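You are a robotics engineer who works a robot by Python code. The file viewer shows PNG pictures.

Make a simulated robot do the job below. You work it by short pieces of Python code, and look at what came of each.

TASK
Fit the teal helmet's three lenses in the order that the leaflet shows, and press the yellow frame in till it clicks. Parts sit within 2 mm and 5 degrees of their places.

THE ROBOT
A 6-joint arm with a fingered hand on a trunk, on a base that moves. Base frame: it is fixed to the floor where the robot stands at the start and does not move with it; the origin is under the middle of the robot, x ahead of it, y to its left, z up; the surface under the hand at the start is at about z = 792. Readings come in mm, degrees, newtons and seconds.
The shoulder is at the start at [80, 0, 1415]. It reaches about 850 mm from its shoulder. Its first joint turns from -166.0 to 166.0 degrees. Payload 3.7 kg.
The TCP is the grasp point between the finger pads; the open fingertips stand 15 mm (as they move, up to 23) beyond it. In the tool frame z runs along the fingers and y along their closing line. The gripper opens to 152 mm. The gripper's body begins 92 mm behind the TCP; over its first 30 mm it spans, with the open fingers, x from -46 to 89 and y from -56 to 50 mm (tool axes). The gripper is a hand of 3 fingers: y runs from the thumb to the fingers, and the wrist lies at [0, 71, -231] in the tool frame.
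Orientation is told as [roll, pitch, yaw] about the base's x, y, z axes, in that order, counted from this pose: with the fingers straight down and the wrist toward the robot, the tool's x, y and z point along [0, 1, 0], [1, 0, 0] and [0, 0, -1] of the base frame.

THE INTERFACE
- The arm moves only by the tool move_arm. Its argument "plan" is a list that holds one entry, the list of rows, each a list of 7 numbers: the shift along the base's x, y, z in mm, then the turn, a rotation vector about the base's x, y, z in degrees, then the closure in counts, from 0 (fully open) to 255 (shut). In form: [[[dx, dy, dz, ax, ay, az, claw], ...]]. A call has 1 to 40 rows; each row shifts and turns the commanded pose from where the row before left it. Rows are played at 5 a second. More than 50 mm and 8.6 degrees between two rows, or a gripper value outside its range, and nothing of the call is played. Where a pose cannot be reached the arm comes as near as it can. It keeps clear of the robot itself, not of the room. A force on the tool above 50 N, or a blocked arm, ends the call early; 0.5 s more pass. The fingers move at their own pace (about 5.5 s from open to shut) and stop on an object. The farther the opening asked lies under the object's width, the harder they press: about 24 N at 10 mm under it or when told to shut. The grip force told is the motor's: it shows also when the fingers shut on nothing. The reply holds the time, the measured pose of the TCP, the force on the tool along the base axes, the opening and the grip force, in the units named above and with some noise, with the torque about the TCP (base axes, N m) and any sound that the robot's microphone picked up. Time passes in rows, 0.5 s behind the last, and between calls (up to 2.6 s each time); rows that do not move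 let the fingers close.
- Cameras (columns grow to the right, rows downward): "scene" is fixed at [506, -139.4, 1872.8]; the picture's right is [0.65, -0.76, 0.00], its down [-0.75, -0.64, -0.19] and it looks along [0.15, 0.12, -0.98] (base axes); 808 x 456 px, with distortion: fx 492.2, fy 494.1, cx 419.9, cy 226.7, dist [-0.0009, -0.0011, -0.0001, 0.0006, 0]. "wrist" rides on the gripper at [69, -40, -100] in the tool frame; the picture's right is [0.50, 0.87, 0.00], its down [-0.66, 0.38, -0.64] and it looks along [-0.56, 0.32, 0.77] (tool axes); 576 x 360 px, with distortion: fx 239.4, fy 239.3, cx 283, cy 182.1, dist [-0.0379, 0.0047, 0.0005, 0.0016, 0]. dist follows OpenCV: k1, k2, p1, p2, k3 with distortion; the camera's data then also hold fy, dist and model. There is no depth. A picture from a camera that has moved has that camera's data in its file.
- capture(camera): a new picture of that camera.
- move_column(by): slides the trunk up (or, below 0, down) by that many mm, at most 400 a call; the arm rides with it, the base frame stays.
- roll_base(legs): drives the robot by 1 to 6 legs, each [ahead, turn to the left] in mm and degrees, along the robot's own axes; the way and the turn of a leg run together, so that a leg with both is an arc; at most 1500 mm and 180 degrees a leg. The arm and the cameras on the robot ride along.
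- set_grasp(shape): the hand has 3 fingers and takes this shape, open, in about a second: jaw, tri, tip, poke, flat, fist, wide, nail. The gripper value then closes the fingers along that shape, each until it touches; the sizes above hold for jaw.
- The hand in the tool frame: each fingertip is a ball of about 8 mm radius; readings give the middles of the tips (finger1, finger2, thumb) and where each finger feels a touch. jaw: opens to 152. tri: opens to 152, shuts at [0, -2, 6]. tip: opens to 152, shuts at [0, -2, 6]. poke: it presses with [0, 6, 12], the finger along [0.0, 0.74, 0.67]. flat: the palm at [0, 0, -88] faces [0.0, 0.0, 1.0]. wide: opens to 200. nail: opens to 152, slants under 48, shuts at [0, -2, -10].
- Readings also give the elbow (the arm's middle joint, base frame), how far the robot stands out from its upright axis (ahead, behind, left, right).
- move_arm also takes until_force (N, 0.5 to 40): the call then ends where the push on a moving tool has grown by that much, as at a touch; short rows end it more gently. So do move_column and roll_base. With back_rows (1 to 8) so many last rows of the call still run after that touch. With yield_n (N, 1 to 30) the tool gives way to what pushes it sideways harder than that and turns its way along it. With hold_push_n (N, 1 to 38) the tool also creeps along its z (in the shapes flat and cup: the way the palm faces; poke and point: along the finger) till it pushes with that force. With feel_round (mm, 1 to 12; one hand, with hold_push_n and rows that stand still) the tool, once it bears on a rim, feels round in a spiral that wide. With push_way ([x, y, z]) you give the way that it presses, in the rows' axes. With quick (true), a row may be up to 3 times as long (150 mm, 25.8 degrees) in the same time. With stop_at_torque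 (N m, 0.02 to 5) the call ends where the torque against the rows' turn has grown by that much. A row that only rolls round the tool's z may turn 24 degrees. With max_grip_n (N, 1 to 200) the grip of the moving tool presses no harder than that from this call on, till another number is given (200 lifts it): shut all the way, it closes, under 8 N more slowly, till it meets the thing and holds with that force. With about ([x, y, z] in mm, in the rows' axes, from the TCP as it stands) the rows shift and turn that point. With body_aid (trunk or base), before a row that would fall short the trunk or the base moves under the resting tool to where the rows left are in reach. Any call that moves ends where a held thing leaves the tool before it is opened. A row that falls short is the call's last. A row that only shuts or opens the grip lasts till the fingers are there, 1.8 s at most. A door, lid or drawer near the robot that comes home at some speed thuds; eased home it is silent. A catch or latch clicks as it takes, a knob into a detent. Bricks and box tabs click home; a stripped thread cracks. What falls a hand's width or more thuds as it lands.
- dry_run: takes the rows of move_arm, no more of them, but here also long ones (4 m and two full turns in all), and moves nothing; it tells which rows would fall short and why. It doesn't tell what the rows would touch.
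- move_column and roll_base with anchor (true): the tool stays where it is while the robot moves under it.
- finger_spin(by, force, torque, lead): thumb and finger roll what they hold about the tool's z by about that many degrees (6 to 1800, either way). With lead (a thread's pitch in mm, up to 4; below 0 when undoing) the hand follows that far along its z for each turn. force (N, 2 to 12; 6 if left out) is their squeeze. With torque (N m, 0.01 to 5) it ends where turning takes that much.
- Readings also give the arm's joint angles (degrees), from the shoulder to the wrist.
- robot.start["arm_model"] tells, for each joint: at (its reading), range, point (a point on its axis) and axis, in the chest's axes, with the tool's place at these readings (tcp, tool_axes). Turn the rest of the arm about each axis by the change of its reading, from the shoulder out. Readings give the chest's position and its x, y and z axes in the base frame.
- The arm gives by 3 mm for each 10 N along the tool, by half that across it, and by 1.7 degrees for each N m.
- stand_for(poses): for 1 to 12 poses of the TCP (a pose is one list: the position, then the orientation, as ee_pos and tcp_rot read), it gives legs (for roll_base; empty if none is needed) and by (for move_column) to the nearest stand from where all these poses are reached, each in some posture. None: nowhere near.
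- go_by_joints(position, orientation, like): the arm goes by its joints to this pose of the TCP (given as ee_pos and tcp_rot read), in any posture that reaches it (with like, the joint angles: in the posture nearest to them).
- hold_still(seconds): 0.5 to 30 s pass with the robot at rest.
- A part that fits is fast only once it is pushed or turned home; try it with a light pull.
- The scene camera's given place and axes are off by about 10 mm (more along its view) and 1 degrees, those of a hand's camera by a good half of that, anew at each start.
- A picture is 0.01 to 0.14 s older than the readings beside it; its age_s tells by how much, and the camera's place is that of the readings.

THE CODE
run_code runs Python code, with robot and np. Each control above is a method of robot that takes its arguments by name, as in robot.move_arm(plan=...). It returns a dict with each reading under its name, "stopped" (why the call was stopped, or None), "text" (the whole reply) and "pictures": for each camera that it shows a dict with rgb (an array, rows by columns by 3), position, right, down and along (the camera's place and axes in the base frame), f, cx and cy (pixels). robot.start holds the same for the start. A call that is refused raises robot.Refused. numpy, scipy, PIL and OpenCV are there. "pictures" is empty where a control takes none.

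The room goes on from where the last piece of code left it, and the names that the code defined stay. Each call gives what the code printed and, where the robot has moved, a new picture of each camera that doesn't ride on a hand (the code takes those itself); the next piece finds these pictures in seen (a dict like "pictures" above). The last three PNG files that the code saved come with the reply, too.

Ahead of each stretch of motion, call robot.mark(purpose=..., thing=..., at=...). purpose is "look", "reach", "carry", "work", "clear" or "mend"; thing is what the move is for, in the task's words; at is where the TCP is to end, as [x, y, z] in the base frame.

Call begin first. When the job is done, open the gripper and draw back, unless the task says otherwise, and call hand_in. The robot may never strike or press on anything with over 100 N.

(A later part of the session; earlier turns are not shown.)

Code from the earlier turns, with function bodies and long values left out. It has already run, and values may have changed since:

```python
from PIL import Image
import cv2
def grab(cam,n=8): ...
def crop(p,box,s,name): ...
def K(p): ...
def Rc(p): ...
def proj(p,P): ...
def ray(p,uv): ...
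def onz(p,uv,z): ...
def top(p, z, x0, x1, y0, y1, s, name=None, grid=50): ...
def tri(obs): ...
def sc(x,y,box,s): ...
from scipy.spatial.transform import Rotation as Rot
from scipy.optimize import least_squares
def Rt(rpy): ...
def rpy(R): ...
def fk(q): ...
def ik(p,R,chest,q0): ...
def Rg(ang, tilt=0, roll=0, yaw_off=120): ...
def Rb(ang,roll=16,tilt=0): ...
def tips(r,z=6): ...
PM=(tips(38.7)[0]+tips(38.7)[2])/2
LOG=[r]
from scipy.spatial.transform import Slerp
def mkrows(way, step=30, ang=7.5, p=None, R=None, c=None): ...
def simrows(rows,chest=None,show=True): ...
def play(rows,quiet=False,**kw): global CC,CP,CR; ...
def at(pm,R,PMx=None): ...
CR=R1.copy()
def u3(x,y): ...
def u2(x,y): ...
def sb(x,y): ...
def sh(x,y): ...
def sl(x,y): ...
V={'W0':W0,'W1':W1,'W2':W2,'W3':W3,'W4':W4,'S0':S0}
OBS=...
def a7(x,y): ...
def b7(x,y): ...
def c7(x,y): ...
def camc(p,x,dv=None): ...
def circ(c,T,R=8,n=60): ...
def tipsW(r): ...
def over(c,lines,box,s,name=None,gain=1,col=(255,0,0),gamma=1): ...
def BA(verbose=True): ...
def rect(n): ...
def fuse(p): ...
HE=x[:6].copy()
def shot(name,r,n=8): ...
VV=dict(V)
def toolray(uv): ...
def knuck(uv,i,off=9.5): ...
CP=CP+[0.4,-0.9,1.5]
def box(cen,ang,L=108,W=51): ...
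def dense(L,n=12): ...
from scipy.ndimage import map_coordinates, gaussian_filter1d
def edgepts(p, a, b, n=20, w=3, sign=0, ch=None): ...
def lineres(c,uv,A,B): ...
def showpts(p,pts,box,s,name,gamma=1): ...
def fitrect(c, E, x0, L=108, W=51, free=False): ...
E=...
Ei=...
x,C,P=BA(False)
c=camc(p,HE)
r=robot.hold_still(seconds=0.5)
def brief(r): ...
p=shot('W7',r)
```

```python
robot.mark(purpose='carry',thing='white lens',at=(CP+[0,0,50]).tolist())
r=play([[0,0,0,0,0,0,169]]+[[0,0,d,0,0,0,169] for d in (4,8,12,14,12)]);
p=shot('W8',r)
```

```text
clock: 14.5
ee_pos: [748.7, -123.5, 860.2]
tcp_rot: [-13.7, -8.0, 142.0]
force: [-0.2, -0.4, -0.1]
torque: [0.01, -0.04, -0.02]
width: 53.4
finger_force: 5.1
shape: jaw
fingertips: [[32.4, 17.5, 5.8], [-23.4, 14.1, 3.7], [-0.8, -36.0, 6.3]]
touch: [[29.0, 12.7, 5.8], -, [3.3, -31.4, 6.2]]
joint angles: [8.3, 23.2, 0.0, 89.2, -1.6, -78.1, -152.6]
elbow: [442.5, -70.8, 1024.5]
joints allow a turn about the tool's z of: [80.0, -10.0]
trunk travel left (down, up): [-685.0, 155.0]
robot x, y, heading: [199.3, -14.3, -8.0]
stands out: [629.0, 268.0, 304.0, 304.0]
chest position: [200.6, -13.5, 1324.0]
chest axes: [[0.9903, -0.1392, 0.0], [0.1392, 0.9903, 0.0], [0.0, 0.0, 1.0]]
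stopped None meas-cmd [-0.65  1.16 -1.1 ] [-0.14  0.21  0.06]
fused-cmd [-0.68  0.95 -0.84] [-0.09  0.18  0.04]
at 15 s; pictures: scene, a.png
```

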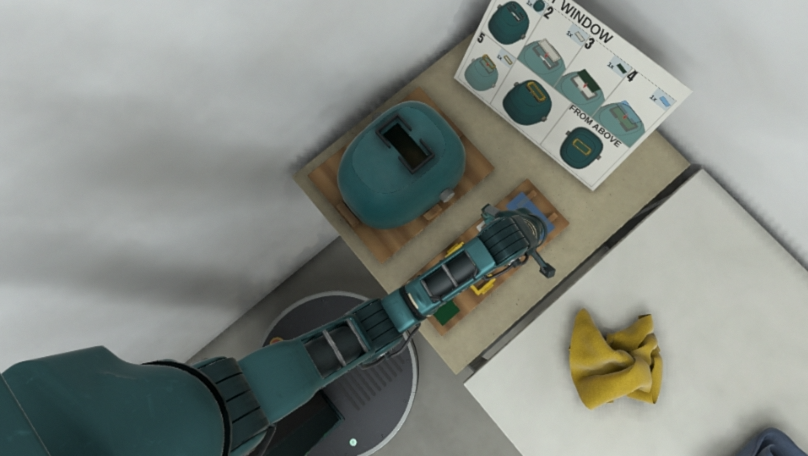

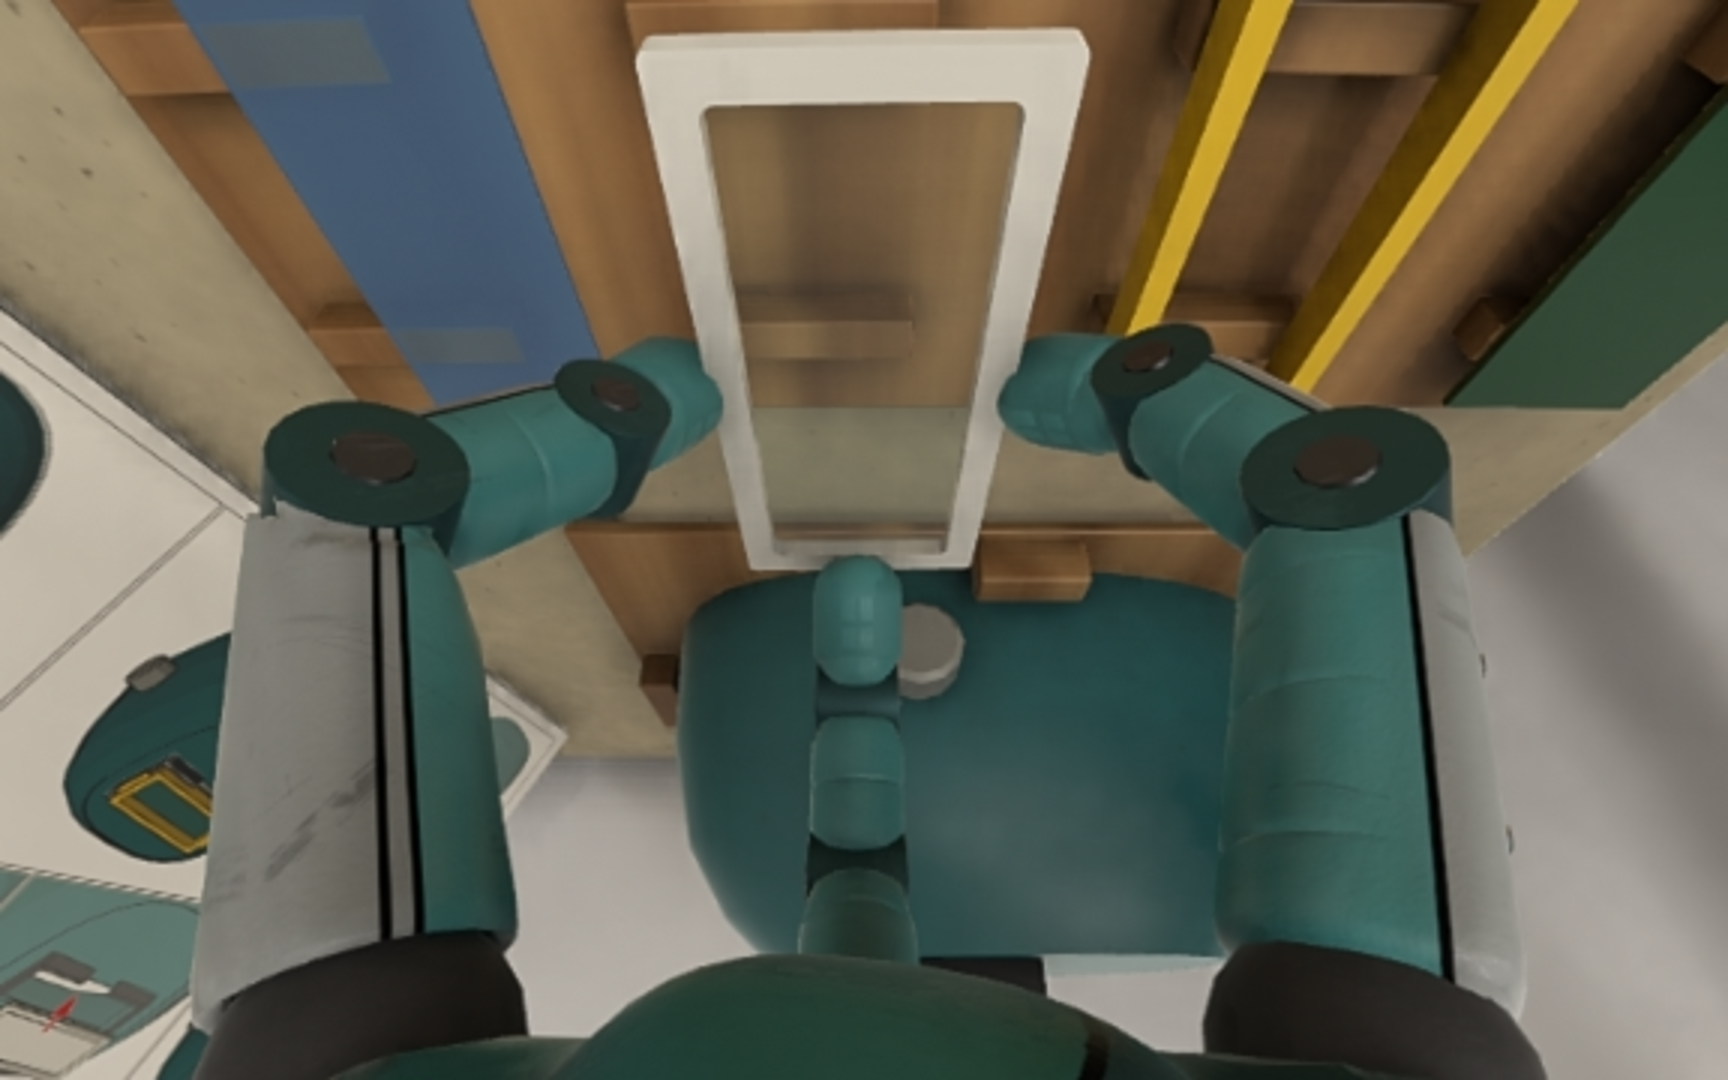

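```python
def bez(ctrl,n,Ra,Rb_,c0,c1,ease=True):
    ctrl=np.array(ctrl,float);t=np.linspace(0,1,400)[:,None]
    Bz=(1-t)**3*ctrl[0]+3*t*(1-t)**2*ctrl[1]+3*t*t*(1-t)*ctrl[2]+t**3*ctrl[3]
    s=np.r_[0,np.cumsum(np.linalg.norm(np.diff(Bz,axis=0),axis=1))];s/=s[-1]
    u=np.arange(1,n+1)/n
    if ease: u=.35*u+.65*(.5-.5*np.cos(np.pi*u))
    sl_=Slerp([0,1],Rot.from_matrix([Ra,Rb_]))
    return [([np.interp(k,s,Bz[:,i]) for i in range(3)],sl_(min(k,1)).as_matrix(),c0+(c1-c0)*k,1) for k in u]
RP=Rb(-8.3);h=at([749.5,126,972],RP)
rows=mkrows(bez([CP,CP+[0,10,130],h+[0,-150,25],h],13,CR,RP,169,169));simrows(rows)
robot.mark(purpose='carry',thing='white lens',at=h.tolist())
r=play(rows,quiet=True);brief(r);p=shot('W9',r)
```

```text
[ 749. -123.  874.] [-14.  -8. 142.] 169 [   8.   24.   91.   -1.  -81. -153.] 0.0
[ 749. -120.  892.] [-14.  -8. 142.] 169 [   8.   25.   94.   -2.  -84. -152.] 0.0
[ 750. -113.  915.] [-14.  -8. 142.] 169 [   7.   26.   97.   -2.  -89. -152.] 0.0
[750. -98. 941.] [-14.  -8. 142.] 169 [   5.   27.  101.   -3.  -94. -150.] 0.0
[750. -75. 964.] [-14.  -8. 142.] 169 [   2.   29.  104.   -5.  -99. -148.] 0.0
[751. -44. 980.] [-14.  -8. 142.] 169 [  -2.   30.  106.   -8. -102. -146.] 0.0
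[751.  -9. 989.] [-14.  -8. 142.] 169 [  -7.   31.  107.  -10. -105. -143.] 0.0
[751.  26. 993.] [-14.  -8. 142.] 169 [ -12.   31.  107.  -13. -106. -140.] 0.0
[752.  59. 993.] [-14.  -8. 142.] 169 [ -17.   32.  106.  -16. -106. -136.] 0.0
[752.  88. 990.] [-14.  -8. 143.] 169 [ -21.   32.  104.  -18. -106. -133.] 0.0
[752. 112. 988.] [-14.  -8. 143.] 169 [ -24.   33.  103.  -19. -105. -131.] 0.0
[752. 131. 985.] [-14.  -8. 143.] 169 [ -26.   33.  101.  -20. -105. -129.] 0.0
[752. 143. 983.] [-14.  -8. 143.] 169 [ -28.   34.  100.  -21. -104. -128.] 0.0
stopped None meas-cmd [ 0.35  0.73 -0.7 ] [-0.25 -0.09 -0.25]
{'clock': 17.6, 'stopped': None, 'ee_pos': [752.3, 143.5, 982.4], 'force': [-0.5, 0.1, -0.3], 'torque': [0.05, -0.02, 0.02], 'width': 52.6, 'finger_force': 3.3, 'fingertips': [[32.4, 17.5, 5.8], [-24.5, 14.8, 5.5], [-0.7, -35.5, 7.1]], 'touch': [[29.1, 13.1, 6.6], None, [3.4, -31.1, 6.9]]}
fused-cmd [ 0.14  0.73 -1.06] [-0.31 -0.03 -0.25]
at 18 s; pictures: scene, a.png
```

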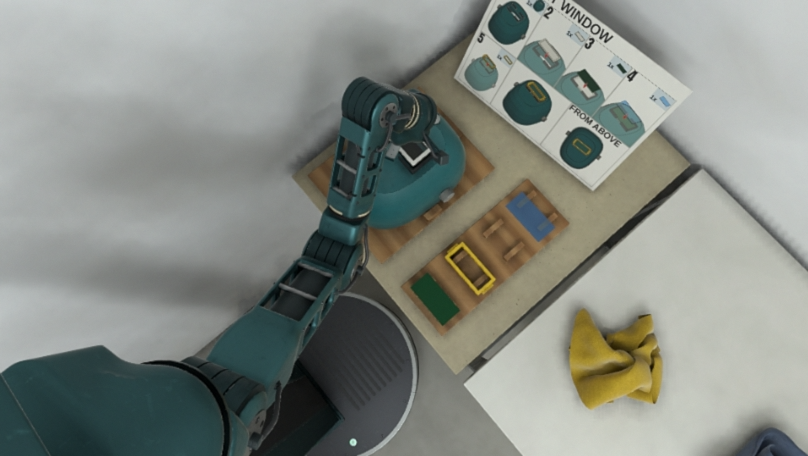

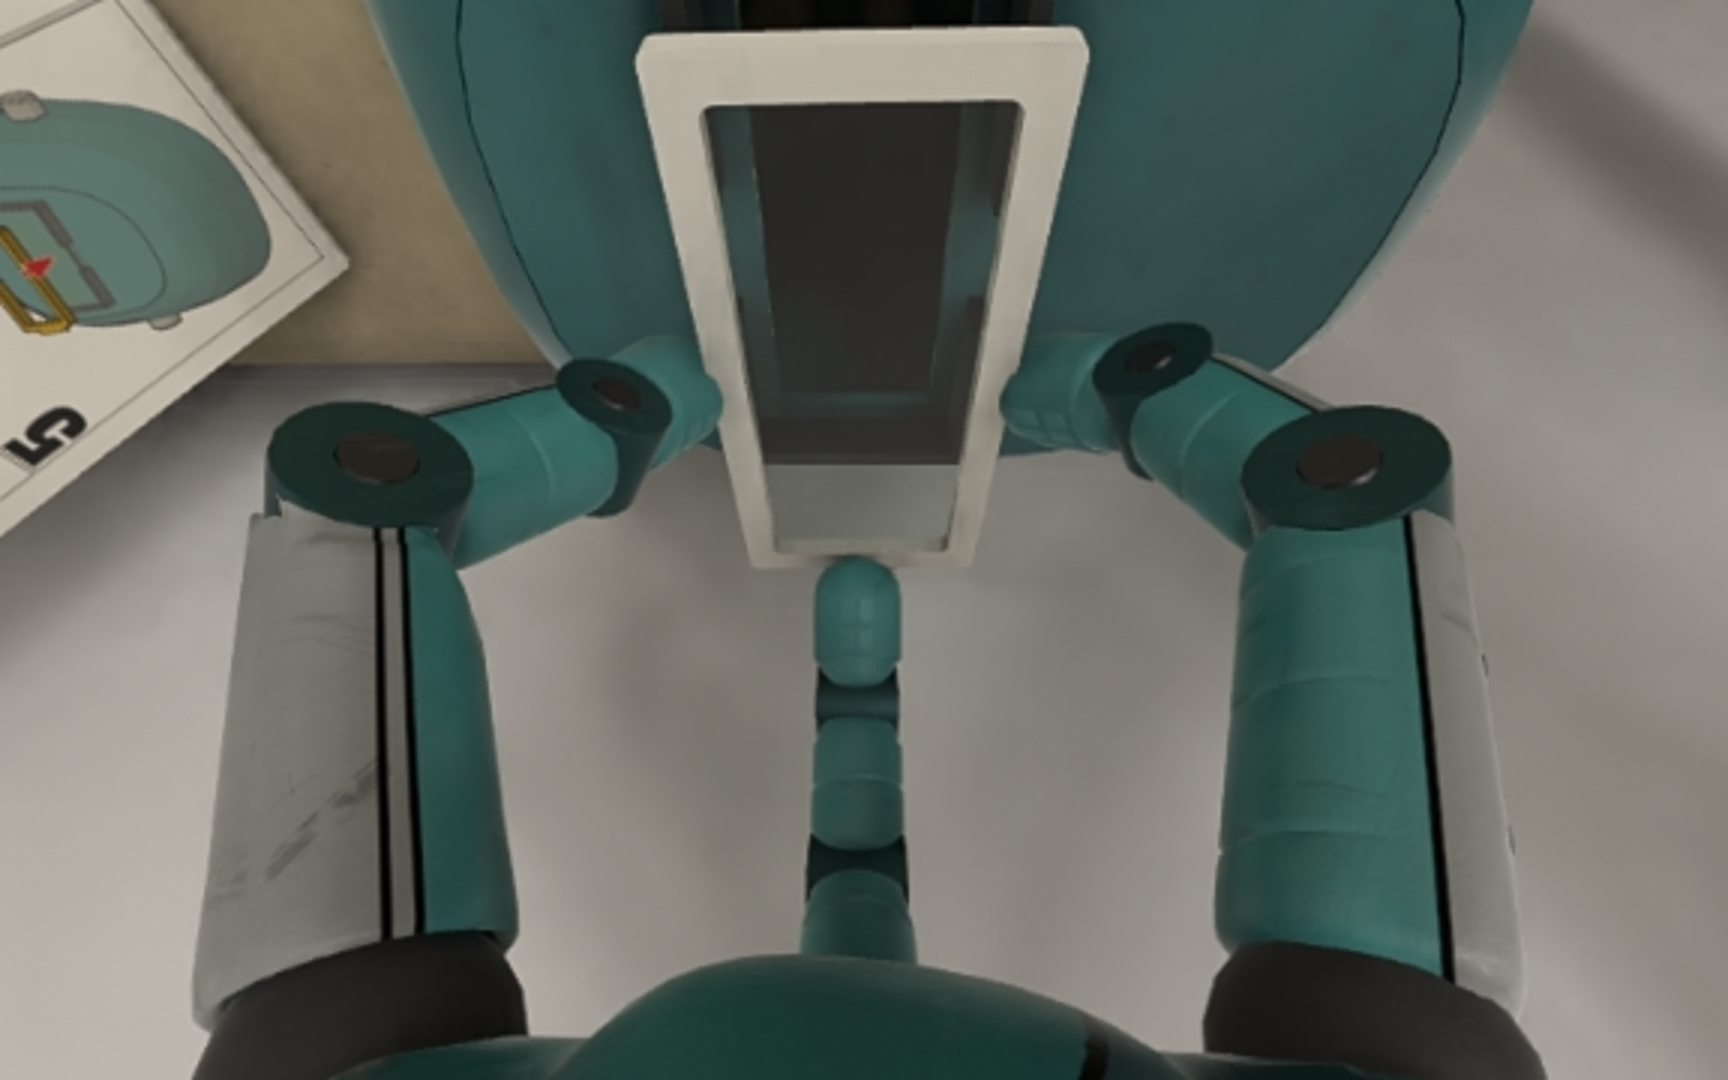

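```python
p=shot('W9',r,24);c=camc(p,HE)
over(c,[],(205,0,370,170),8,'a.png',gain=2.6,gamma=.8)
a=over(C['W3'],[],(285,205,350,260),12,gain=2.6,gamma=.7);b=over(C['W4'],[],(290,265,355,320),12,gain=2.6,gamma=.7);d=over(C['W2'],[],(511,165,576,220),12,gain=2.6,gamma=.7)
e=over(C['S0'],[],(372,112,437,177),12,gain=2,gamma=.7)[:660]
Image.fromarray(np.vstack([np.hstack([a,b]),np.hstack([d,e])])).save('b.png')
```

```text
fused-cmd [ 0.14  0.73 -1.06] [-0.31 -0.03 -0.25]
at 18 s; pictures: a.png, b.png
```

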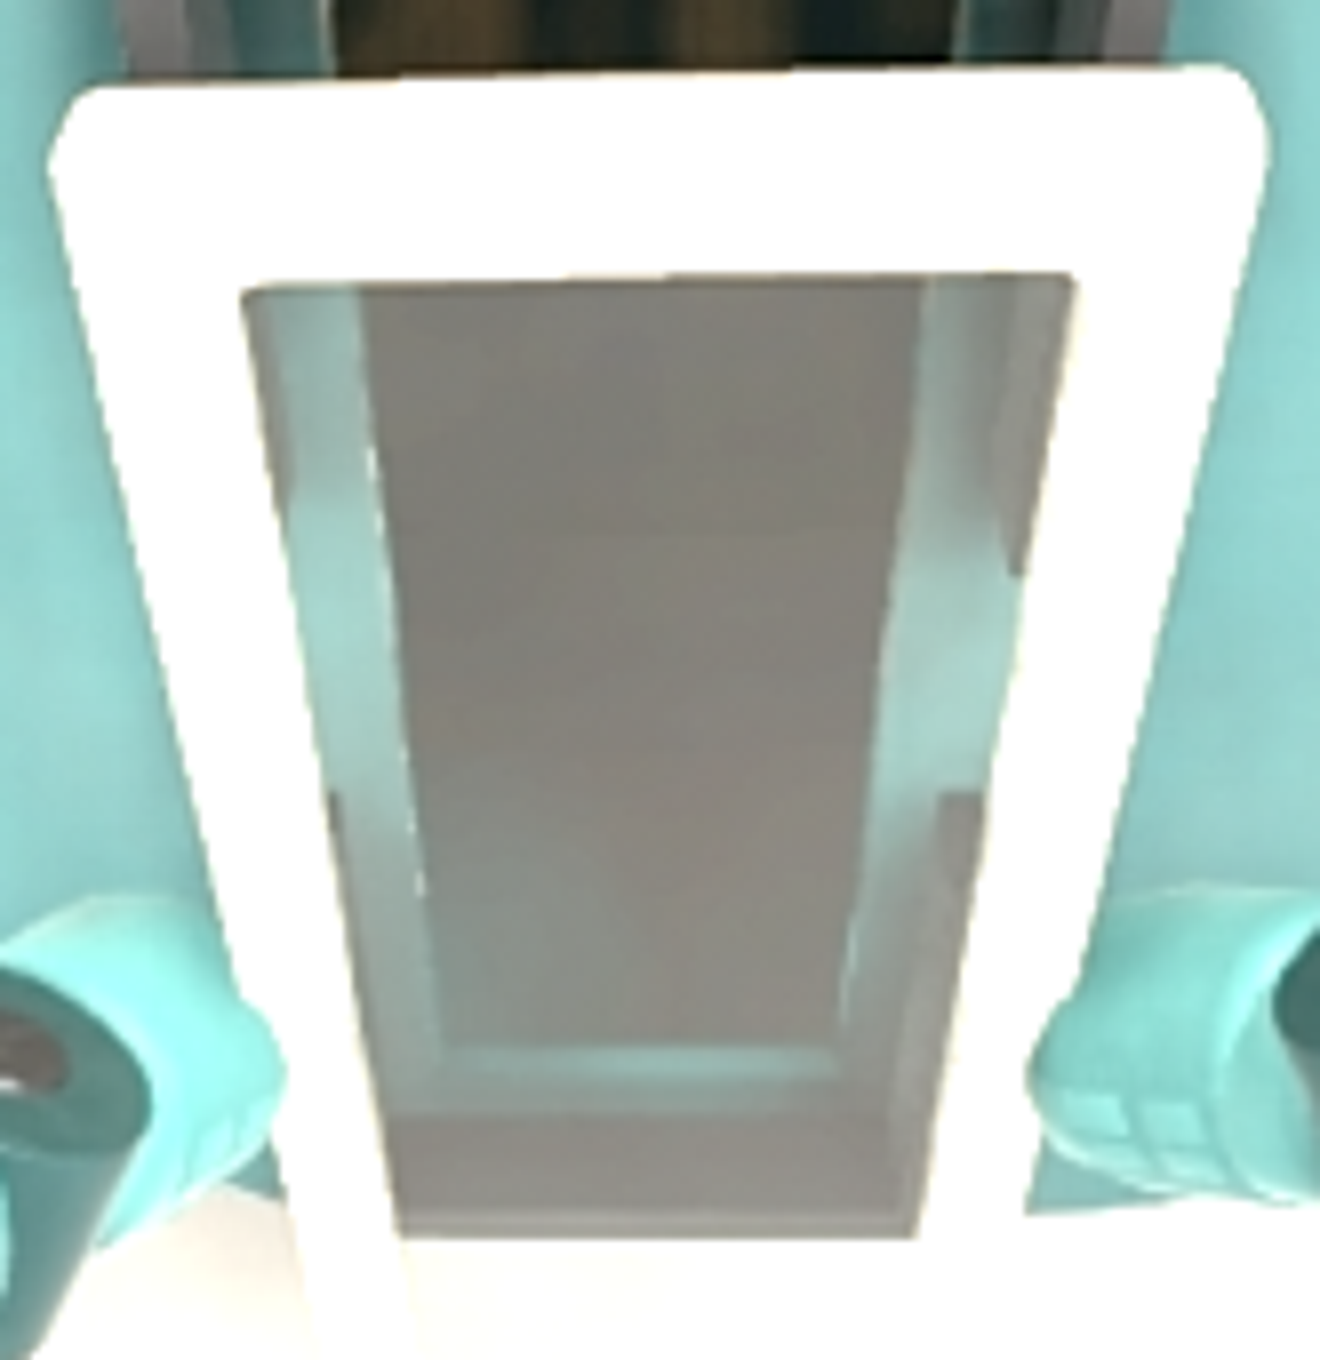

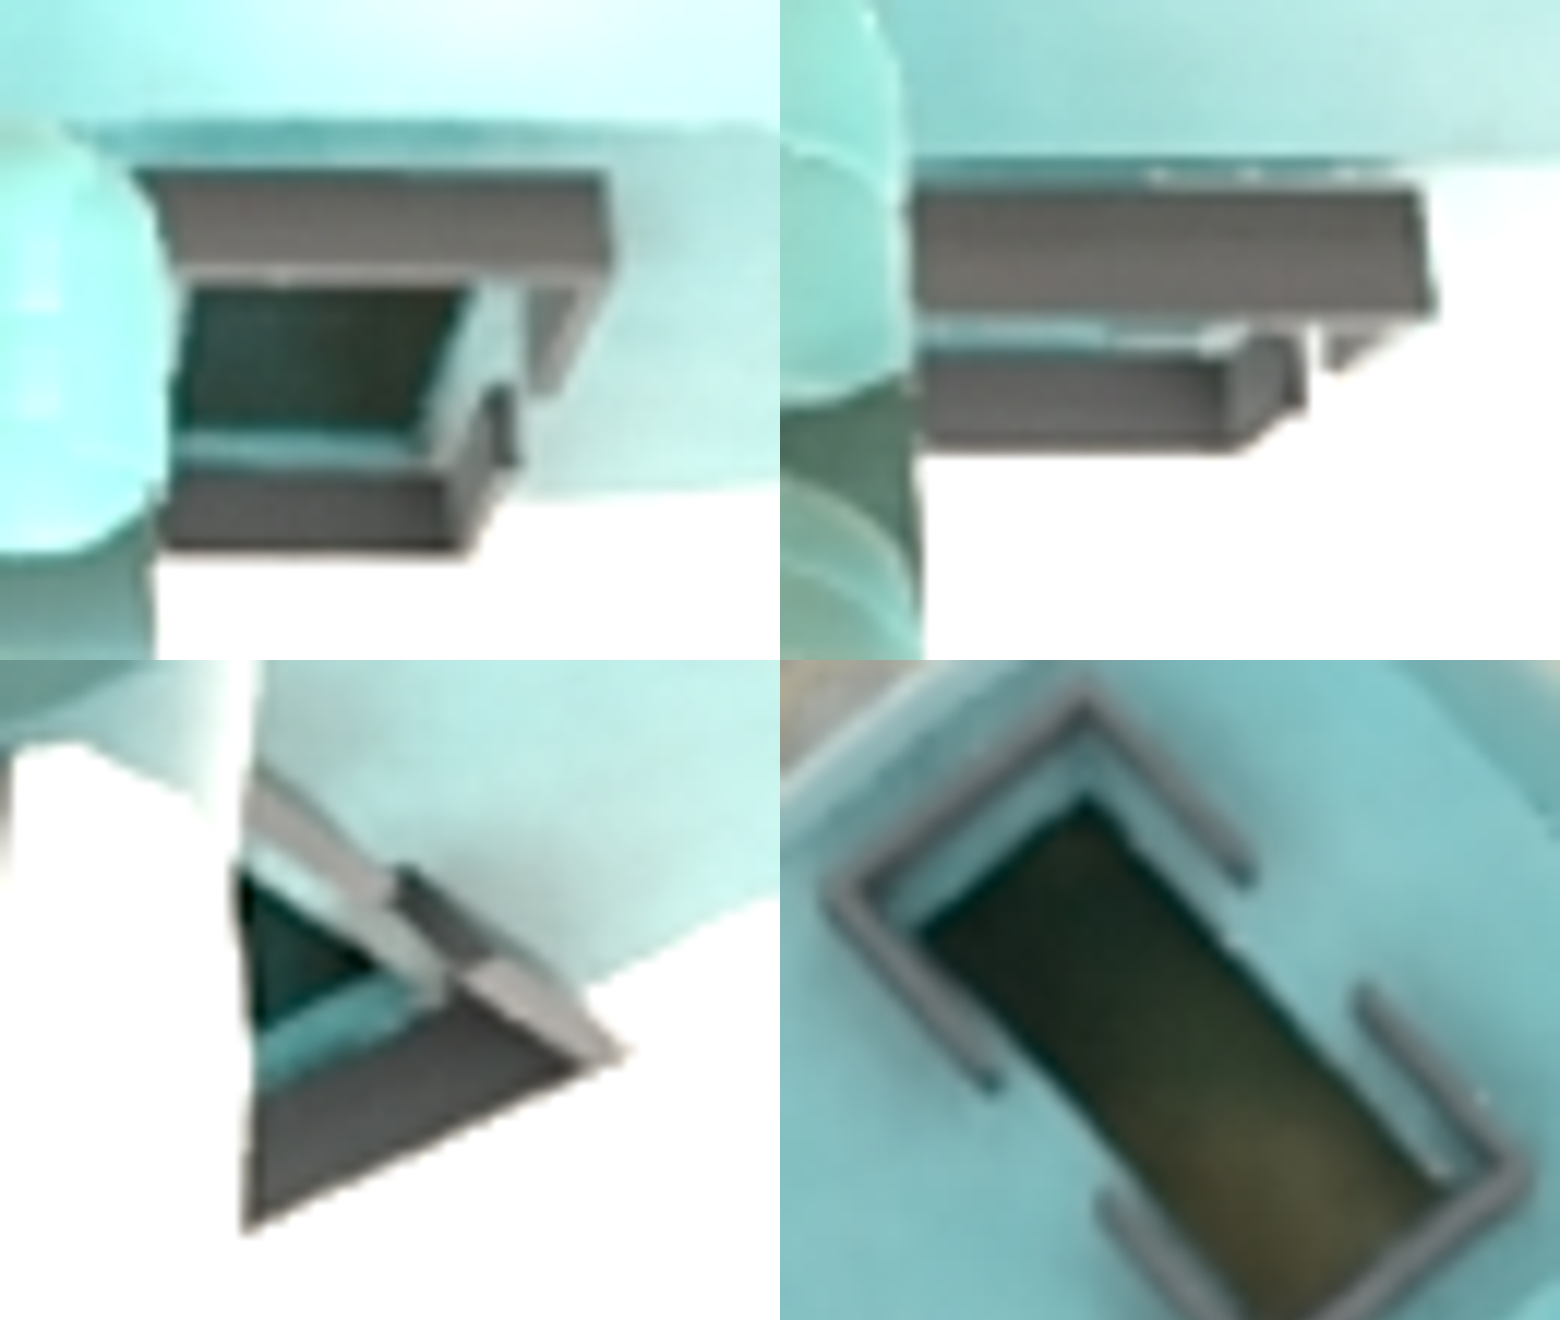

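```python
n9=lambda x,y:('W9',sc(x,y,(205,0),8));n3=lambda x,y:('W3',sc(x,y,(285,205),12));n4=lambda x,y:('W4',sc(x-780,y,(290,265),12));n2=lambda x,y:('W2',sc(x,y-660,(511,165),12));ns=lambda x,y:('S0',sc(x-780,y-660,(372,112),12))
# feature: (u,v,z): u in o,i,w with sign (+ far), v in o,i,w,g with sign (+ left), None = along line
HO=[(('+o',None,'t'),[n9(119,20),n9(126,70)]),(('+i',None,'t'),[n9(183,20),n9(190,70)]),(('+i',None,'f'),[n9(230,20),n9(236,70)]),
(('-o',None,'t'),[n9(1170,20),n9(1165,55)]),(('-i',None,'t'),[n9(1106,20),n9(1101,55)]),(('-i',None,'f'),[n9(1056,20)]),
(('+w',None,'f'),[n9(328,20),n9(358,310),n9(391,600),n9(421,880)]),(('-w',None,'f'),[n9(961,20),n9(926,310),n9(892,600),n9(846,1000)]),
((None,'+i','f'),[n9(500,1113),n9(780,1113),n3(300,466),n4(1100,349),n2(350,1045)]),((None,'+i','t'),[n9(640,1215)]),((None,'+o','t'),[n9(450,1238),n9(880,1239),n3(300,556),n4(1100,455),n2(400,1160)]),
(('-i','-g','t'),[n9(1011,576)]),(('-i','+g','f'),[n9(939,792)]),(('+i','+g','f'),[n9(341,792)]),
((None,'-o','f'),[n3(400,174),n4(1200,187)]),(('-o','-o','f'),[n3(609,175),n4(1422,188)]),(('-o','-o','t'),[n3(619,265),n4(1438,316),('S0',sh(563,494))]),((None,'-i','t'),[n3(400,283)]),
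(('-o','+o','t'),[n3(468,558),n4(1245,455),n2(632,1052),ns(818,893)]),(('-o','-g','t'),[n2(405,862)]),(('-i','+g','t'),[n2(455,978)]),(('-o','+g','t'),[n2(505,955)]),(('+o','+o','t'),[ns(1087,678)]),(('+o','-o','t'),[ns(1537,1175)])]
def hpt(h,u,v,z):
    cx,cy,ya,zt,hh,Li,Wi,t,Ww,G=h[:10]
    if isinstance(u,str): u=float(u[0]+'1')*{'o':Wi/2+t,'i':Wi/2,'w':Ww/2}[u[1]]
    if isinstance(v,str): v=float(v[0]+'1')*{'o':Li/2+t,'i':Li/2,'g':G/2}[v[1]]
    a=np.radians(ya);return np.array([cx+u*np.cos(a)-v*np.sin(a),cy+u*np.sin(a)+v*np.cos(a),{'t':zt,'f':zt-hh}.get(z,z)])
def hres(h,CC_,HO):
    res=[]
    for (u,v,z),ob in HO:
        for vn,uv in ob:
            c=CC_[vn]
            if u is None: res.append(lineres(c,uv,hpt(h,-20,v,z),hpt(h,20,v,z)))
            elif v is None: res.append(lineres(c,uv,hpt(h,u,-50,z),hpt(h,u,50,z)))
            else: res.append(proj(c,hpt(h,u,v,z))[0]-uv)
    return np.concatenate(res)
def shift(c,d): q=dict(c);q['position']=c['position']+d;return q
def f(x):
    CC_={'W9':camc(VV['W9'],HE)}
    for i,v in enumerate(['W2','W3','W4','S0']): CC_[v]=shift(C[v],x[10:13]+x[13+3*i:16+3*i])
    return np.r_[hres(x,CC_,HO)/.3,x[10:13]/.7,x[13:]/.7]
s=least_squares(f,np.r_[750,133,-8,934,14,110,53,3,40,30,np.zeros(15)],loss='soft_l1',f_scale=2)
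print(s.x[:10],np.sqrt(np.diag(np.linalg.inv(s.jac.T@s.jac)))[:10],s.x[10:],np.sqrt(np.mean(s.fun**2)))
H=s.x[:10].copy()
def hlines(h): return [dense(np.array([hpt(h,a+k,b+k,z) for a,b in('--','-+','++','+-','--')])) for k,z in (('o','t'),('i','t'),('i','f'))]
def whitefit(p):
    c=camc(p,HE)
    E={'F':edgepts(p,u3(642,90),u3(695,320)),'N':edgepts(p,u3(1081,90),u3(1029,320)),'L':np.r_[edgepts(p,u3(762,569),u3(810,569),6,w=2),edgepts(p,u3(905,568),u3(960,568),6,w=2)],'R':edgepts(p,u3(670,50),u3(1050,44),w=1.5)}
    E['F']=np.r_[E['F'],edgepts(p,u3(728,470),u3(747,555),8)];E['N']=np.r_[E['N'],edgepts(p,u3(996,470),u3(976,555),8)]
    Ei={'F':edgepts(p,u3(707,130),u3(765,460)),'N':edgepts(p,u3(1020,130),u3(962,460)),'R':edgepts(p,u3(725,106),u3(1000,101),w=2)}
    return fitrect(c,E,np.r_[p['t']+p['R']@PM,-8],free=2),E
for v in('W8','W9'):
    (xx,e),E=whitefit(VV[v]);print(v,xx,e,VV[v]['R'].T@(xx[:3]-VV[v]['t']),PM)
showpts(VV['W9'],list(E.values()),(180,0,400,200),5,'b.png')
over(camc(VV['W9'],HE),hlines(H),(205,0,370,170),8,'a.png',gain=2.,gamma=.8);
```

```text
[751.06 131.4   -8.63 934.21  13.6  109.38  53.01   3.88  40.36  28.85] [0.09 0.45 0.09 0.58 0.23 0.51 0.27 0.11 0.24 0.32] [ 0.54 -1.32  0.18  0.62 -0.19 -0.02 -0.11 -0.27  0.09 -0.42 -0.09  0.19  0.48 -0.44 -0.08] 1.1033263247279068
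W8 [ 745.51 -139.93  852.32   -8.62    0.19   -1.02] 0.09 [15.97 -8.56  3.31] [16.76 -9.68  6.  ]
W9 [748.97 127.19 973.66  -7.93  -0.16  -0.75] 0.31 [16.13 -8.54  3.58] [16.76 -9.68  6.  ]
at 18 s; pictures: b.png, a.png
```

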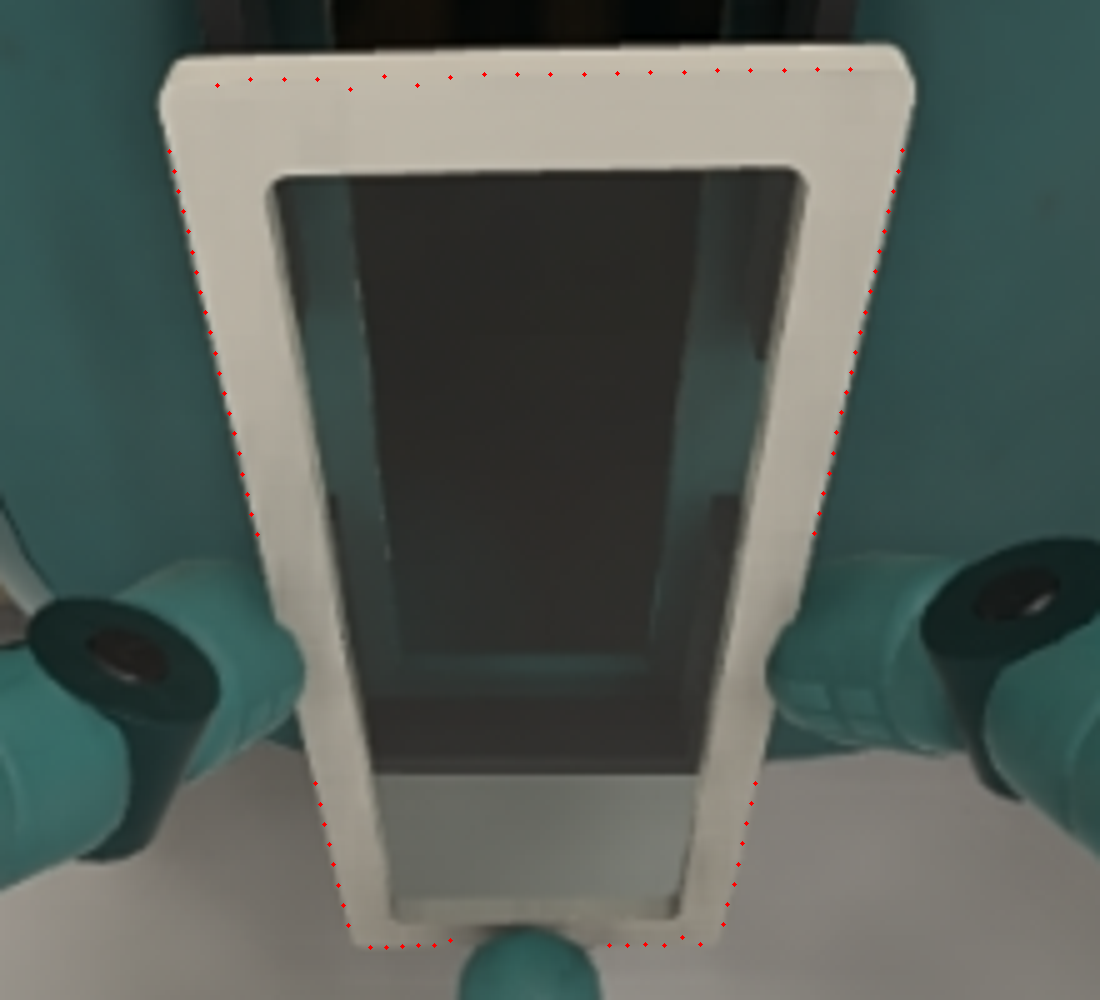

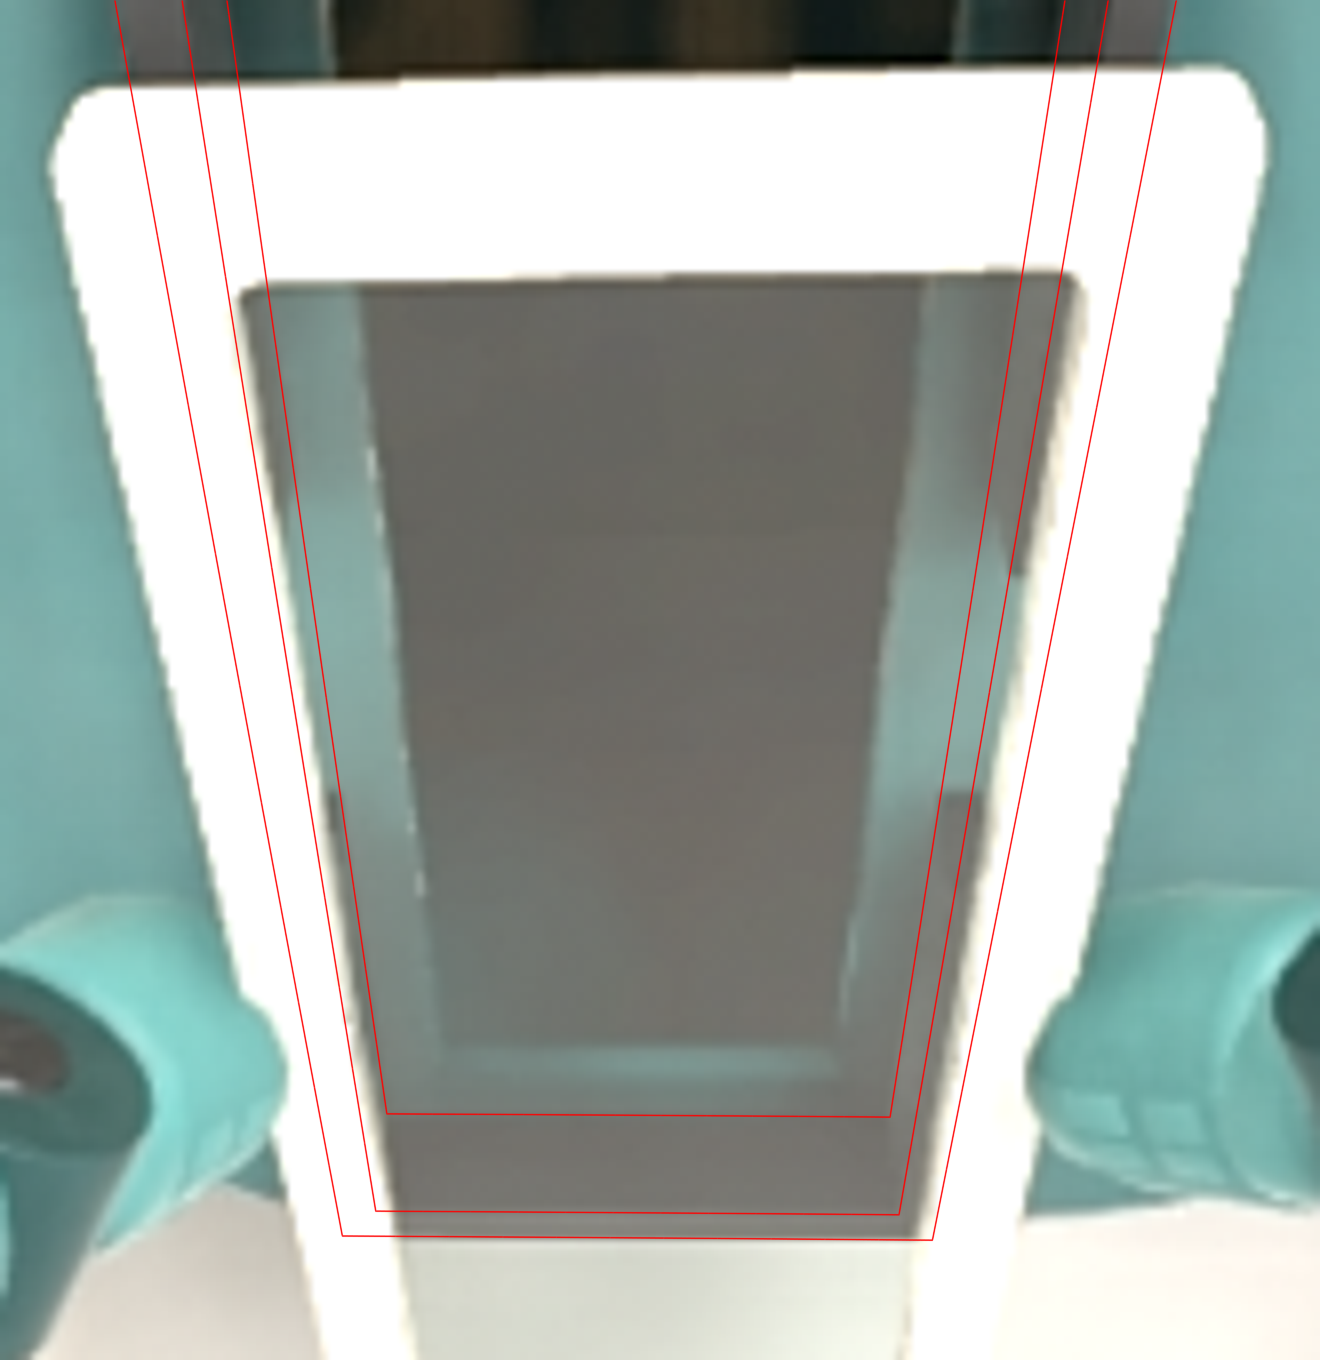

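```python
def align(cur,tgt,dyaw,p,drx=0):
    # shift/turn of the commanded pose that takes the held part from cur to tgt
    M=Rot.from_euler('z',dyaw,degrees=True).as_matrix()@Rot.from_rotvec(np.radians(drx)*np.array([.989,-.15,0])).as_matrix()
    tn=np.array(tgt)+M@(p['t']-np.array(cur))
    return CP+(tn-p['t']),M@CR
P2,R2=align(xx[:3],[751.06,131.2,941.2],-0.7,VV['W9'])
rows=mkrows([(P2+[0,0,10],R2,169,3),(P2,R2,169,2)])
robot.mark(purpose='carry',thing='white lens',at=P2.tolist())
r=play(rows,quiet=True);brief(r);p=shot('W10',r,24);c=camc(p,HE)
(xx,e),E=whitefit(p);print(xx,e)
over(c,hlines(H),(195,0,380,200),7,'b.png',gain=1.25,gamma=.6);
```

```text
stopped None meas-cmd [ 0.86 -0.24 -1.04] [-0.25 -0.09 -0.05]
{'clock': 19.1, 'stopped': None, 'ee_pos': [755.1, 146.5, 949.6], 'force': [0.3, -0.1, -0.2], 'torque': [-0.01, 0.01, -0.05], 'width': 52.6, 'finger_force': 3.5, 'fingertips': [[31.6, 18.4, 7.9], [-25.7, 14.9, 4.2], [-0.7, -35.5, 7.1]], 'touch': [[29.4, 12.7, 7.6], None, [2.9, -31.0, 7.2]]}
fused-cmd [ 0.67 -0.26 -1.35] [-0.24 -0.01 -0.03]
[751.36 130.23 940.67  -8.21  -0.29  -1.39] 0.1
at 19 s; pictures: scene, a.png, b.png
```

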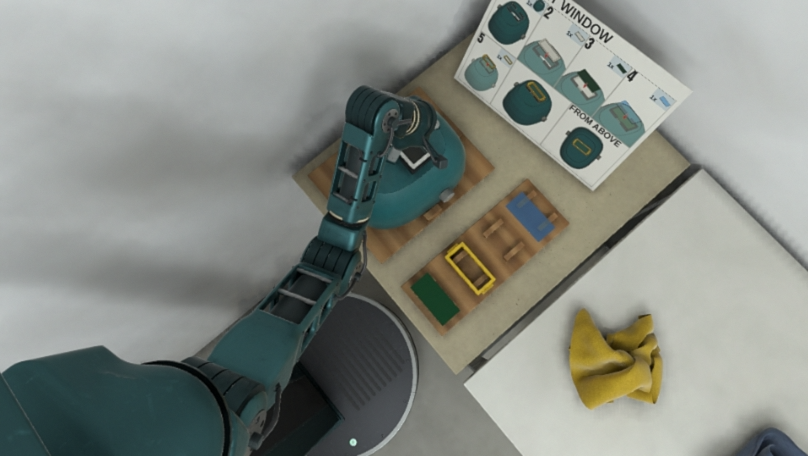

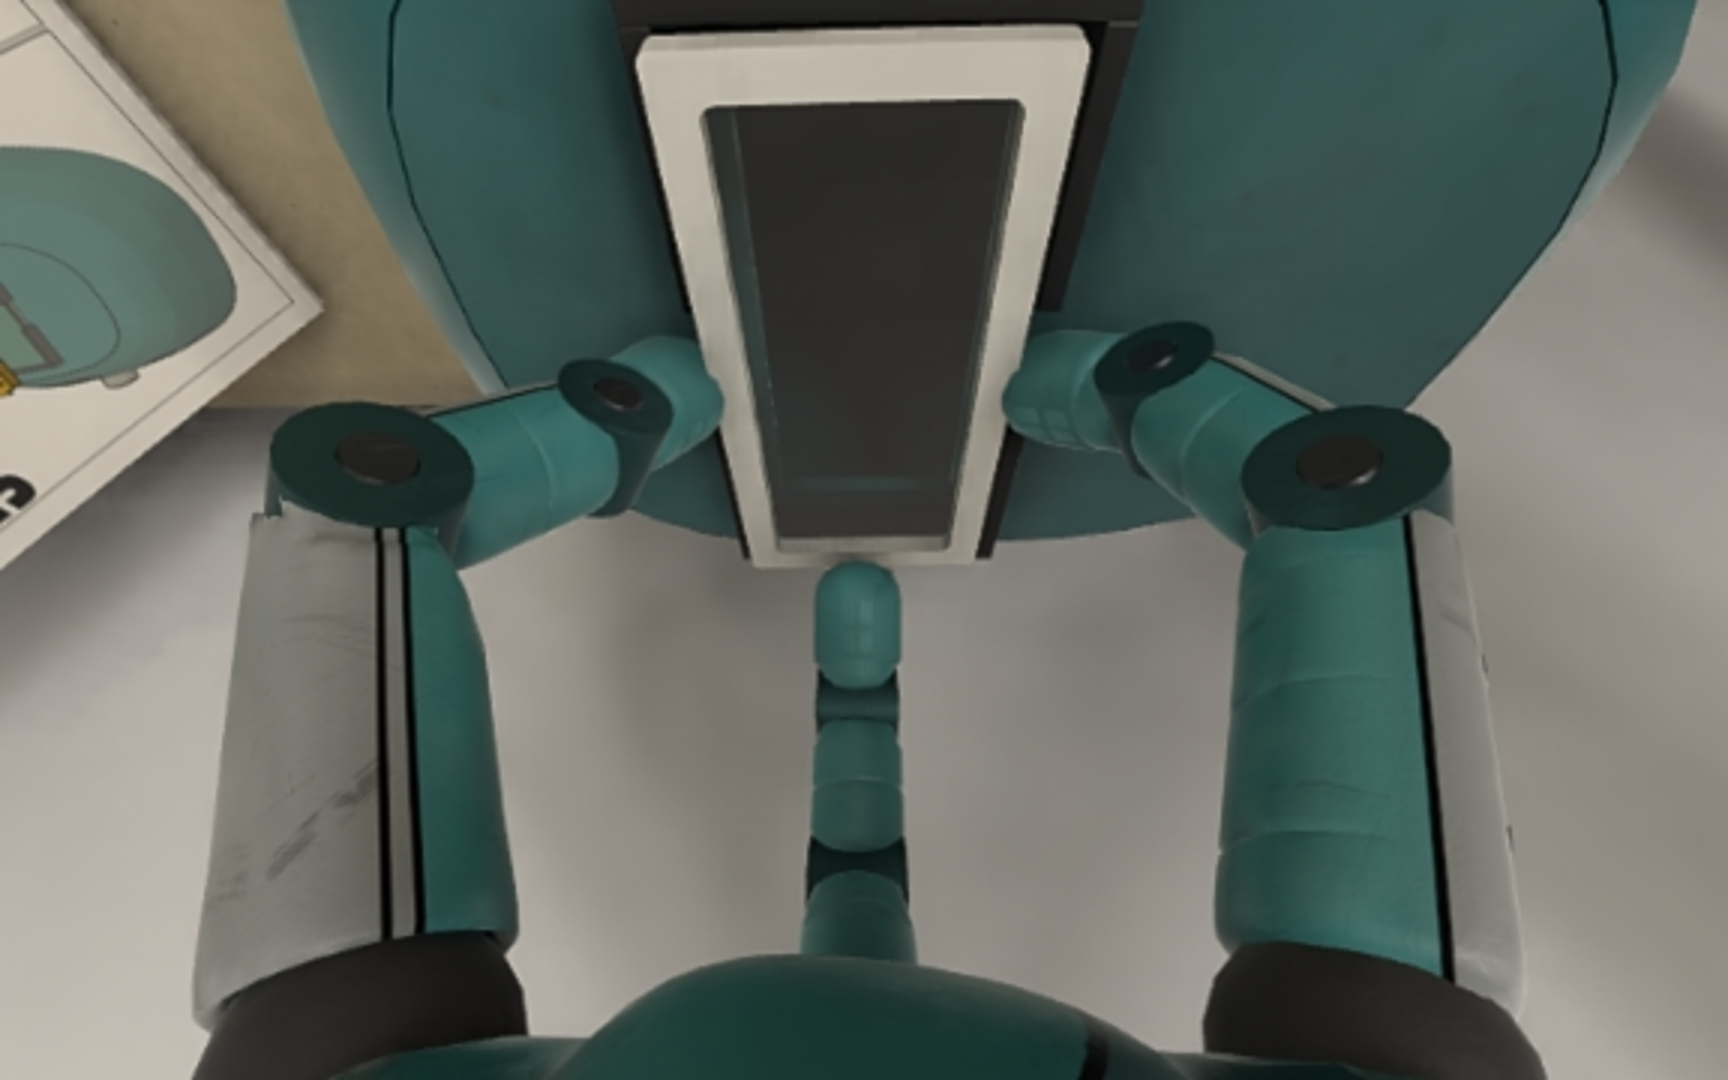

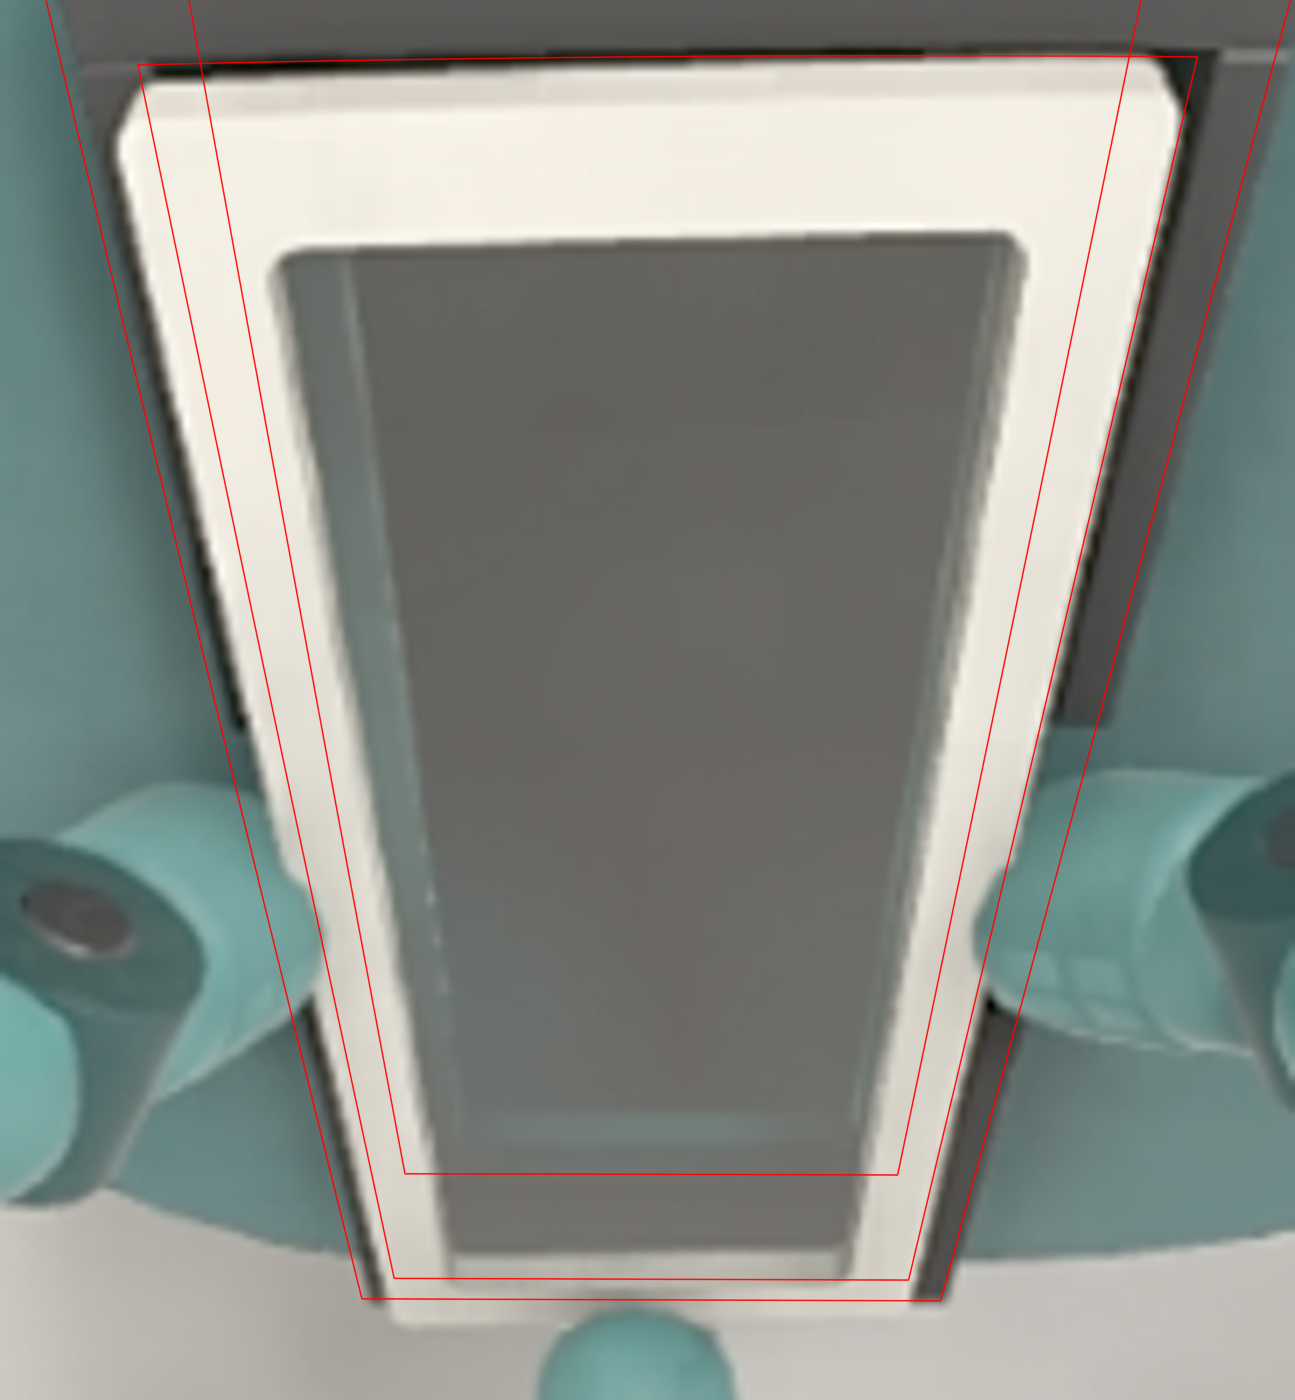

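```python
n10=lambda x,y:('W10',sc(x,y,(195,0),7))
p=VV['W10']
def ep(a,b,n=4,w=1.5): return [('W10',q) for q in edgepts(p,n10(*a)[1],n10(*b)[1],n,w)]
HO10=[(('-o',None,'t'),ep((1230,280),(1120,700))+ep((1015,1070),(968,1230),3)),(('-i',None,'t'),[n10(1216,60),n10(1155,350),n10(1068,715)]),
(('+o',None,'t'),[n10(78,65),n10(233,724),n10(300,1015),n10(370,1295)]),((None,'-i','t'),[n10(170,65),n10(650,52),n10(1190,48)]),((None,'-g','t'),[n10(1090,727),n10(238,730)]),((None,'+o','t'),[n10(377,1304),n10(932,1303)])]
def f(x):
    CC_={'W10':camc(VV['W10'],HE),'W9':shift(camc(VV['W9'],HE),x[25:28])}
    for i,v in enumerate(['W2','W3','W4','S0']): CC_[v]=shift(C[v],x[10:13]+x[13+3*i:16+3*i])
    return np.r_[hres(x,CC_,HO+HO10)/.35,x[10:13]/.8,x[13:25]/.7,x[25:]/.7]
s=least_squares(f,np.r_[H,np.zeros(18)],loss='soft_l1',f_scale=2)
print(s.x[:10],np.sqrt(np.diag(np.linalg.inv(s.jac.T@s.jac)))[:10],s.x[10:],np.sqrt(np.mean(s.fun**2)))
H=s.x[:10].copy();print('lens',xx)
print(hres(H,{'W10':camc(p,HE)},HO10))
over(camc(p,HE),hlines(H)[:2],(195,0,390,200),7,'b.png',gain=2,gamma=.7);
```

```text
[750.19 131.51  -8.62 934.73  13.65 109.92  53.13   3.66  40.34  28.72] [0.08 0.42 0.07 0.48 0.25 0.53 0.3  0.09 0.27 0.3 ] [-0.04 -1.21  0.55  0.47 -0.1   0.09 -0.23 -0.21  0.14 -0.53 -0.06  0.28  0.25 -0.38 -0.11 -0.84  0.27  0.37] 1.0121707999082163
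lens [751.36 130.23 940.67  -8.21  -0.29  -1.39]
[ 0.15  0.21 -0.   -0.16  0.42  0.29  0.15  0.18 -0.9  -1.25  0.05 -0.06  0.24 -0.12 -0.38  0.15  0.52 -0.02 -0.23 -0.2   0.22]
at 19 s; pictures: b.png
```

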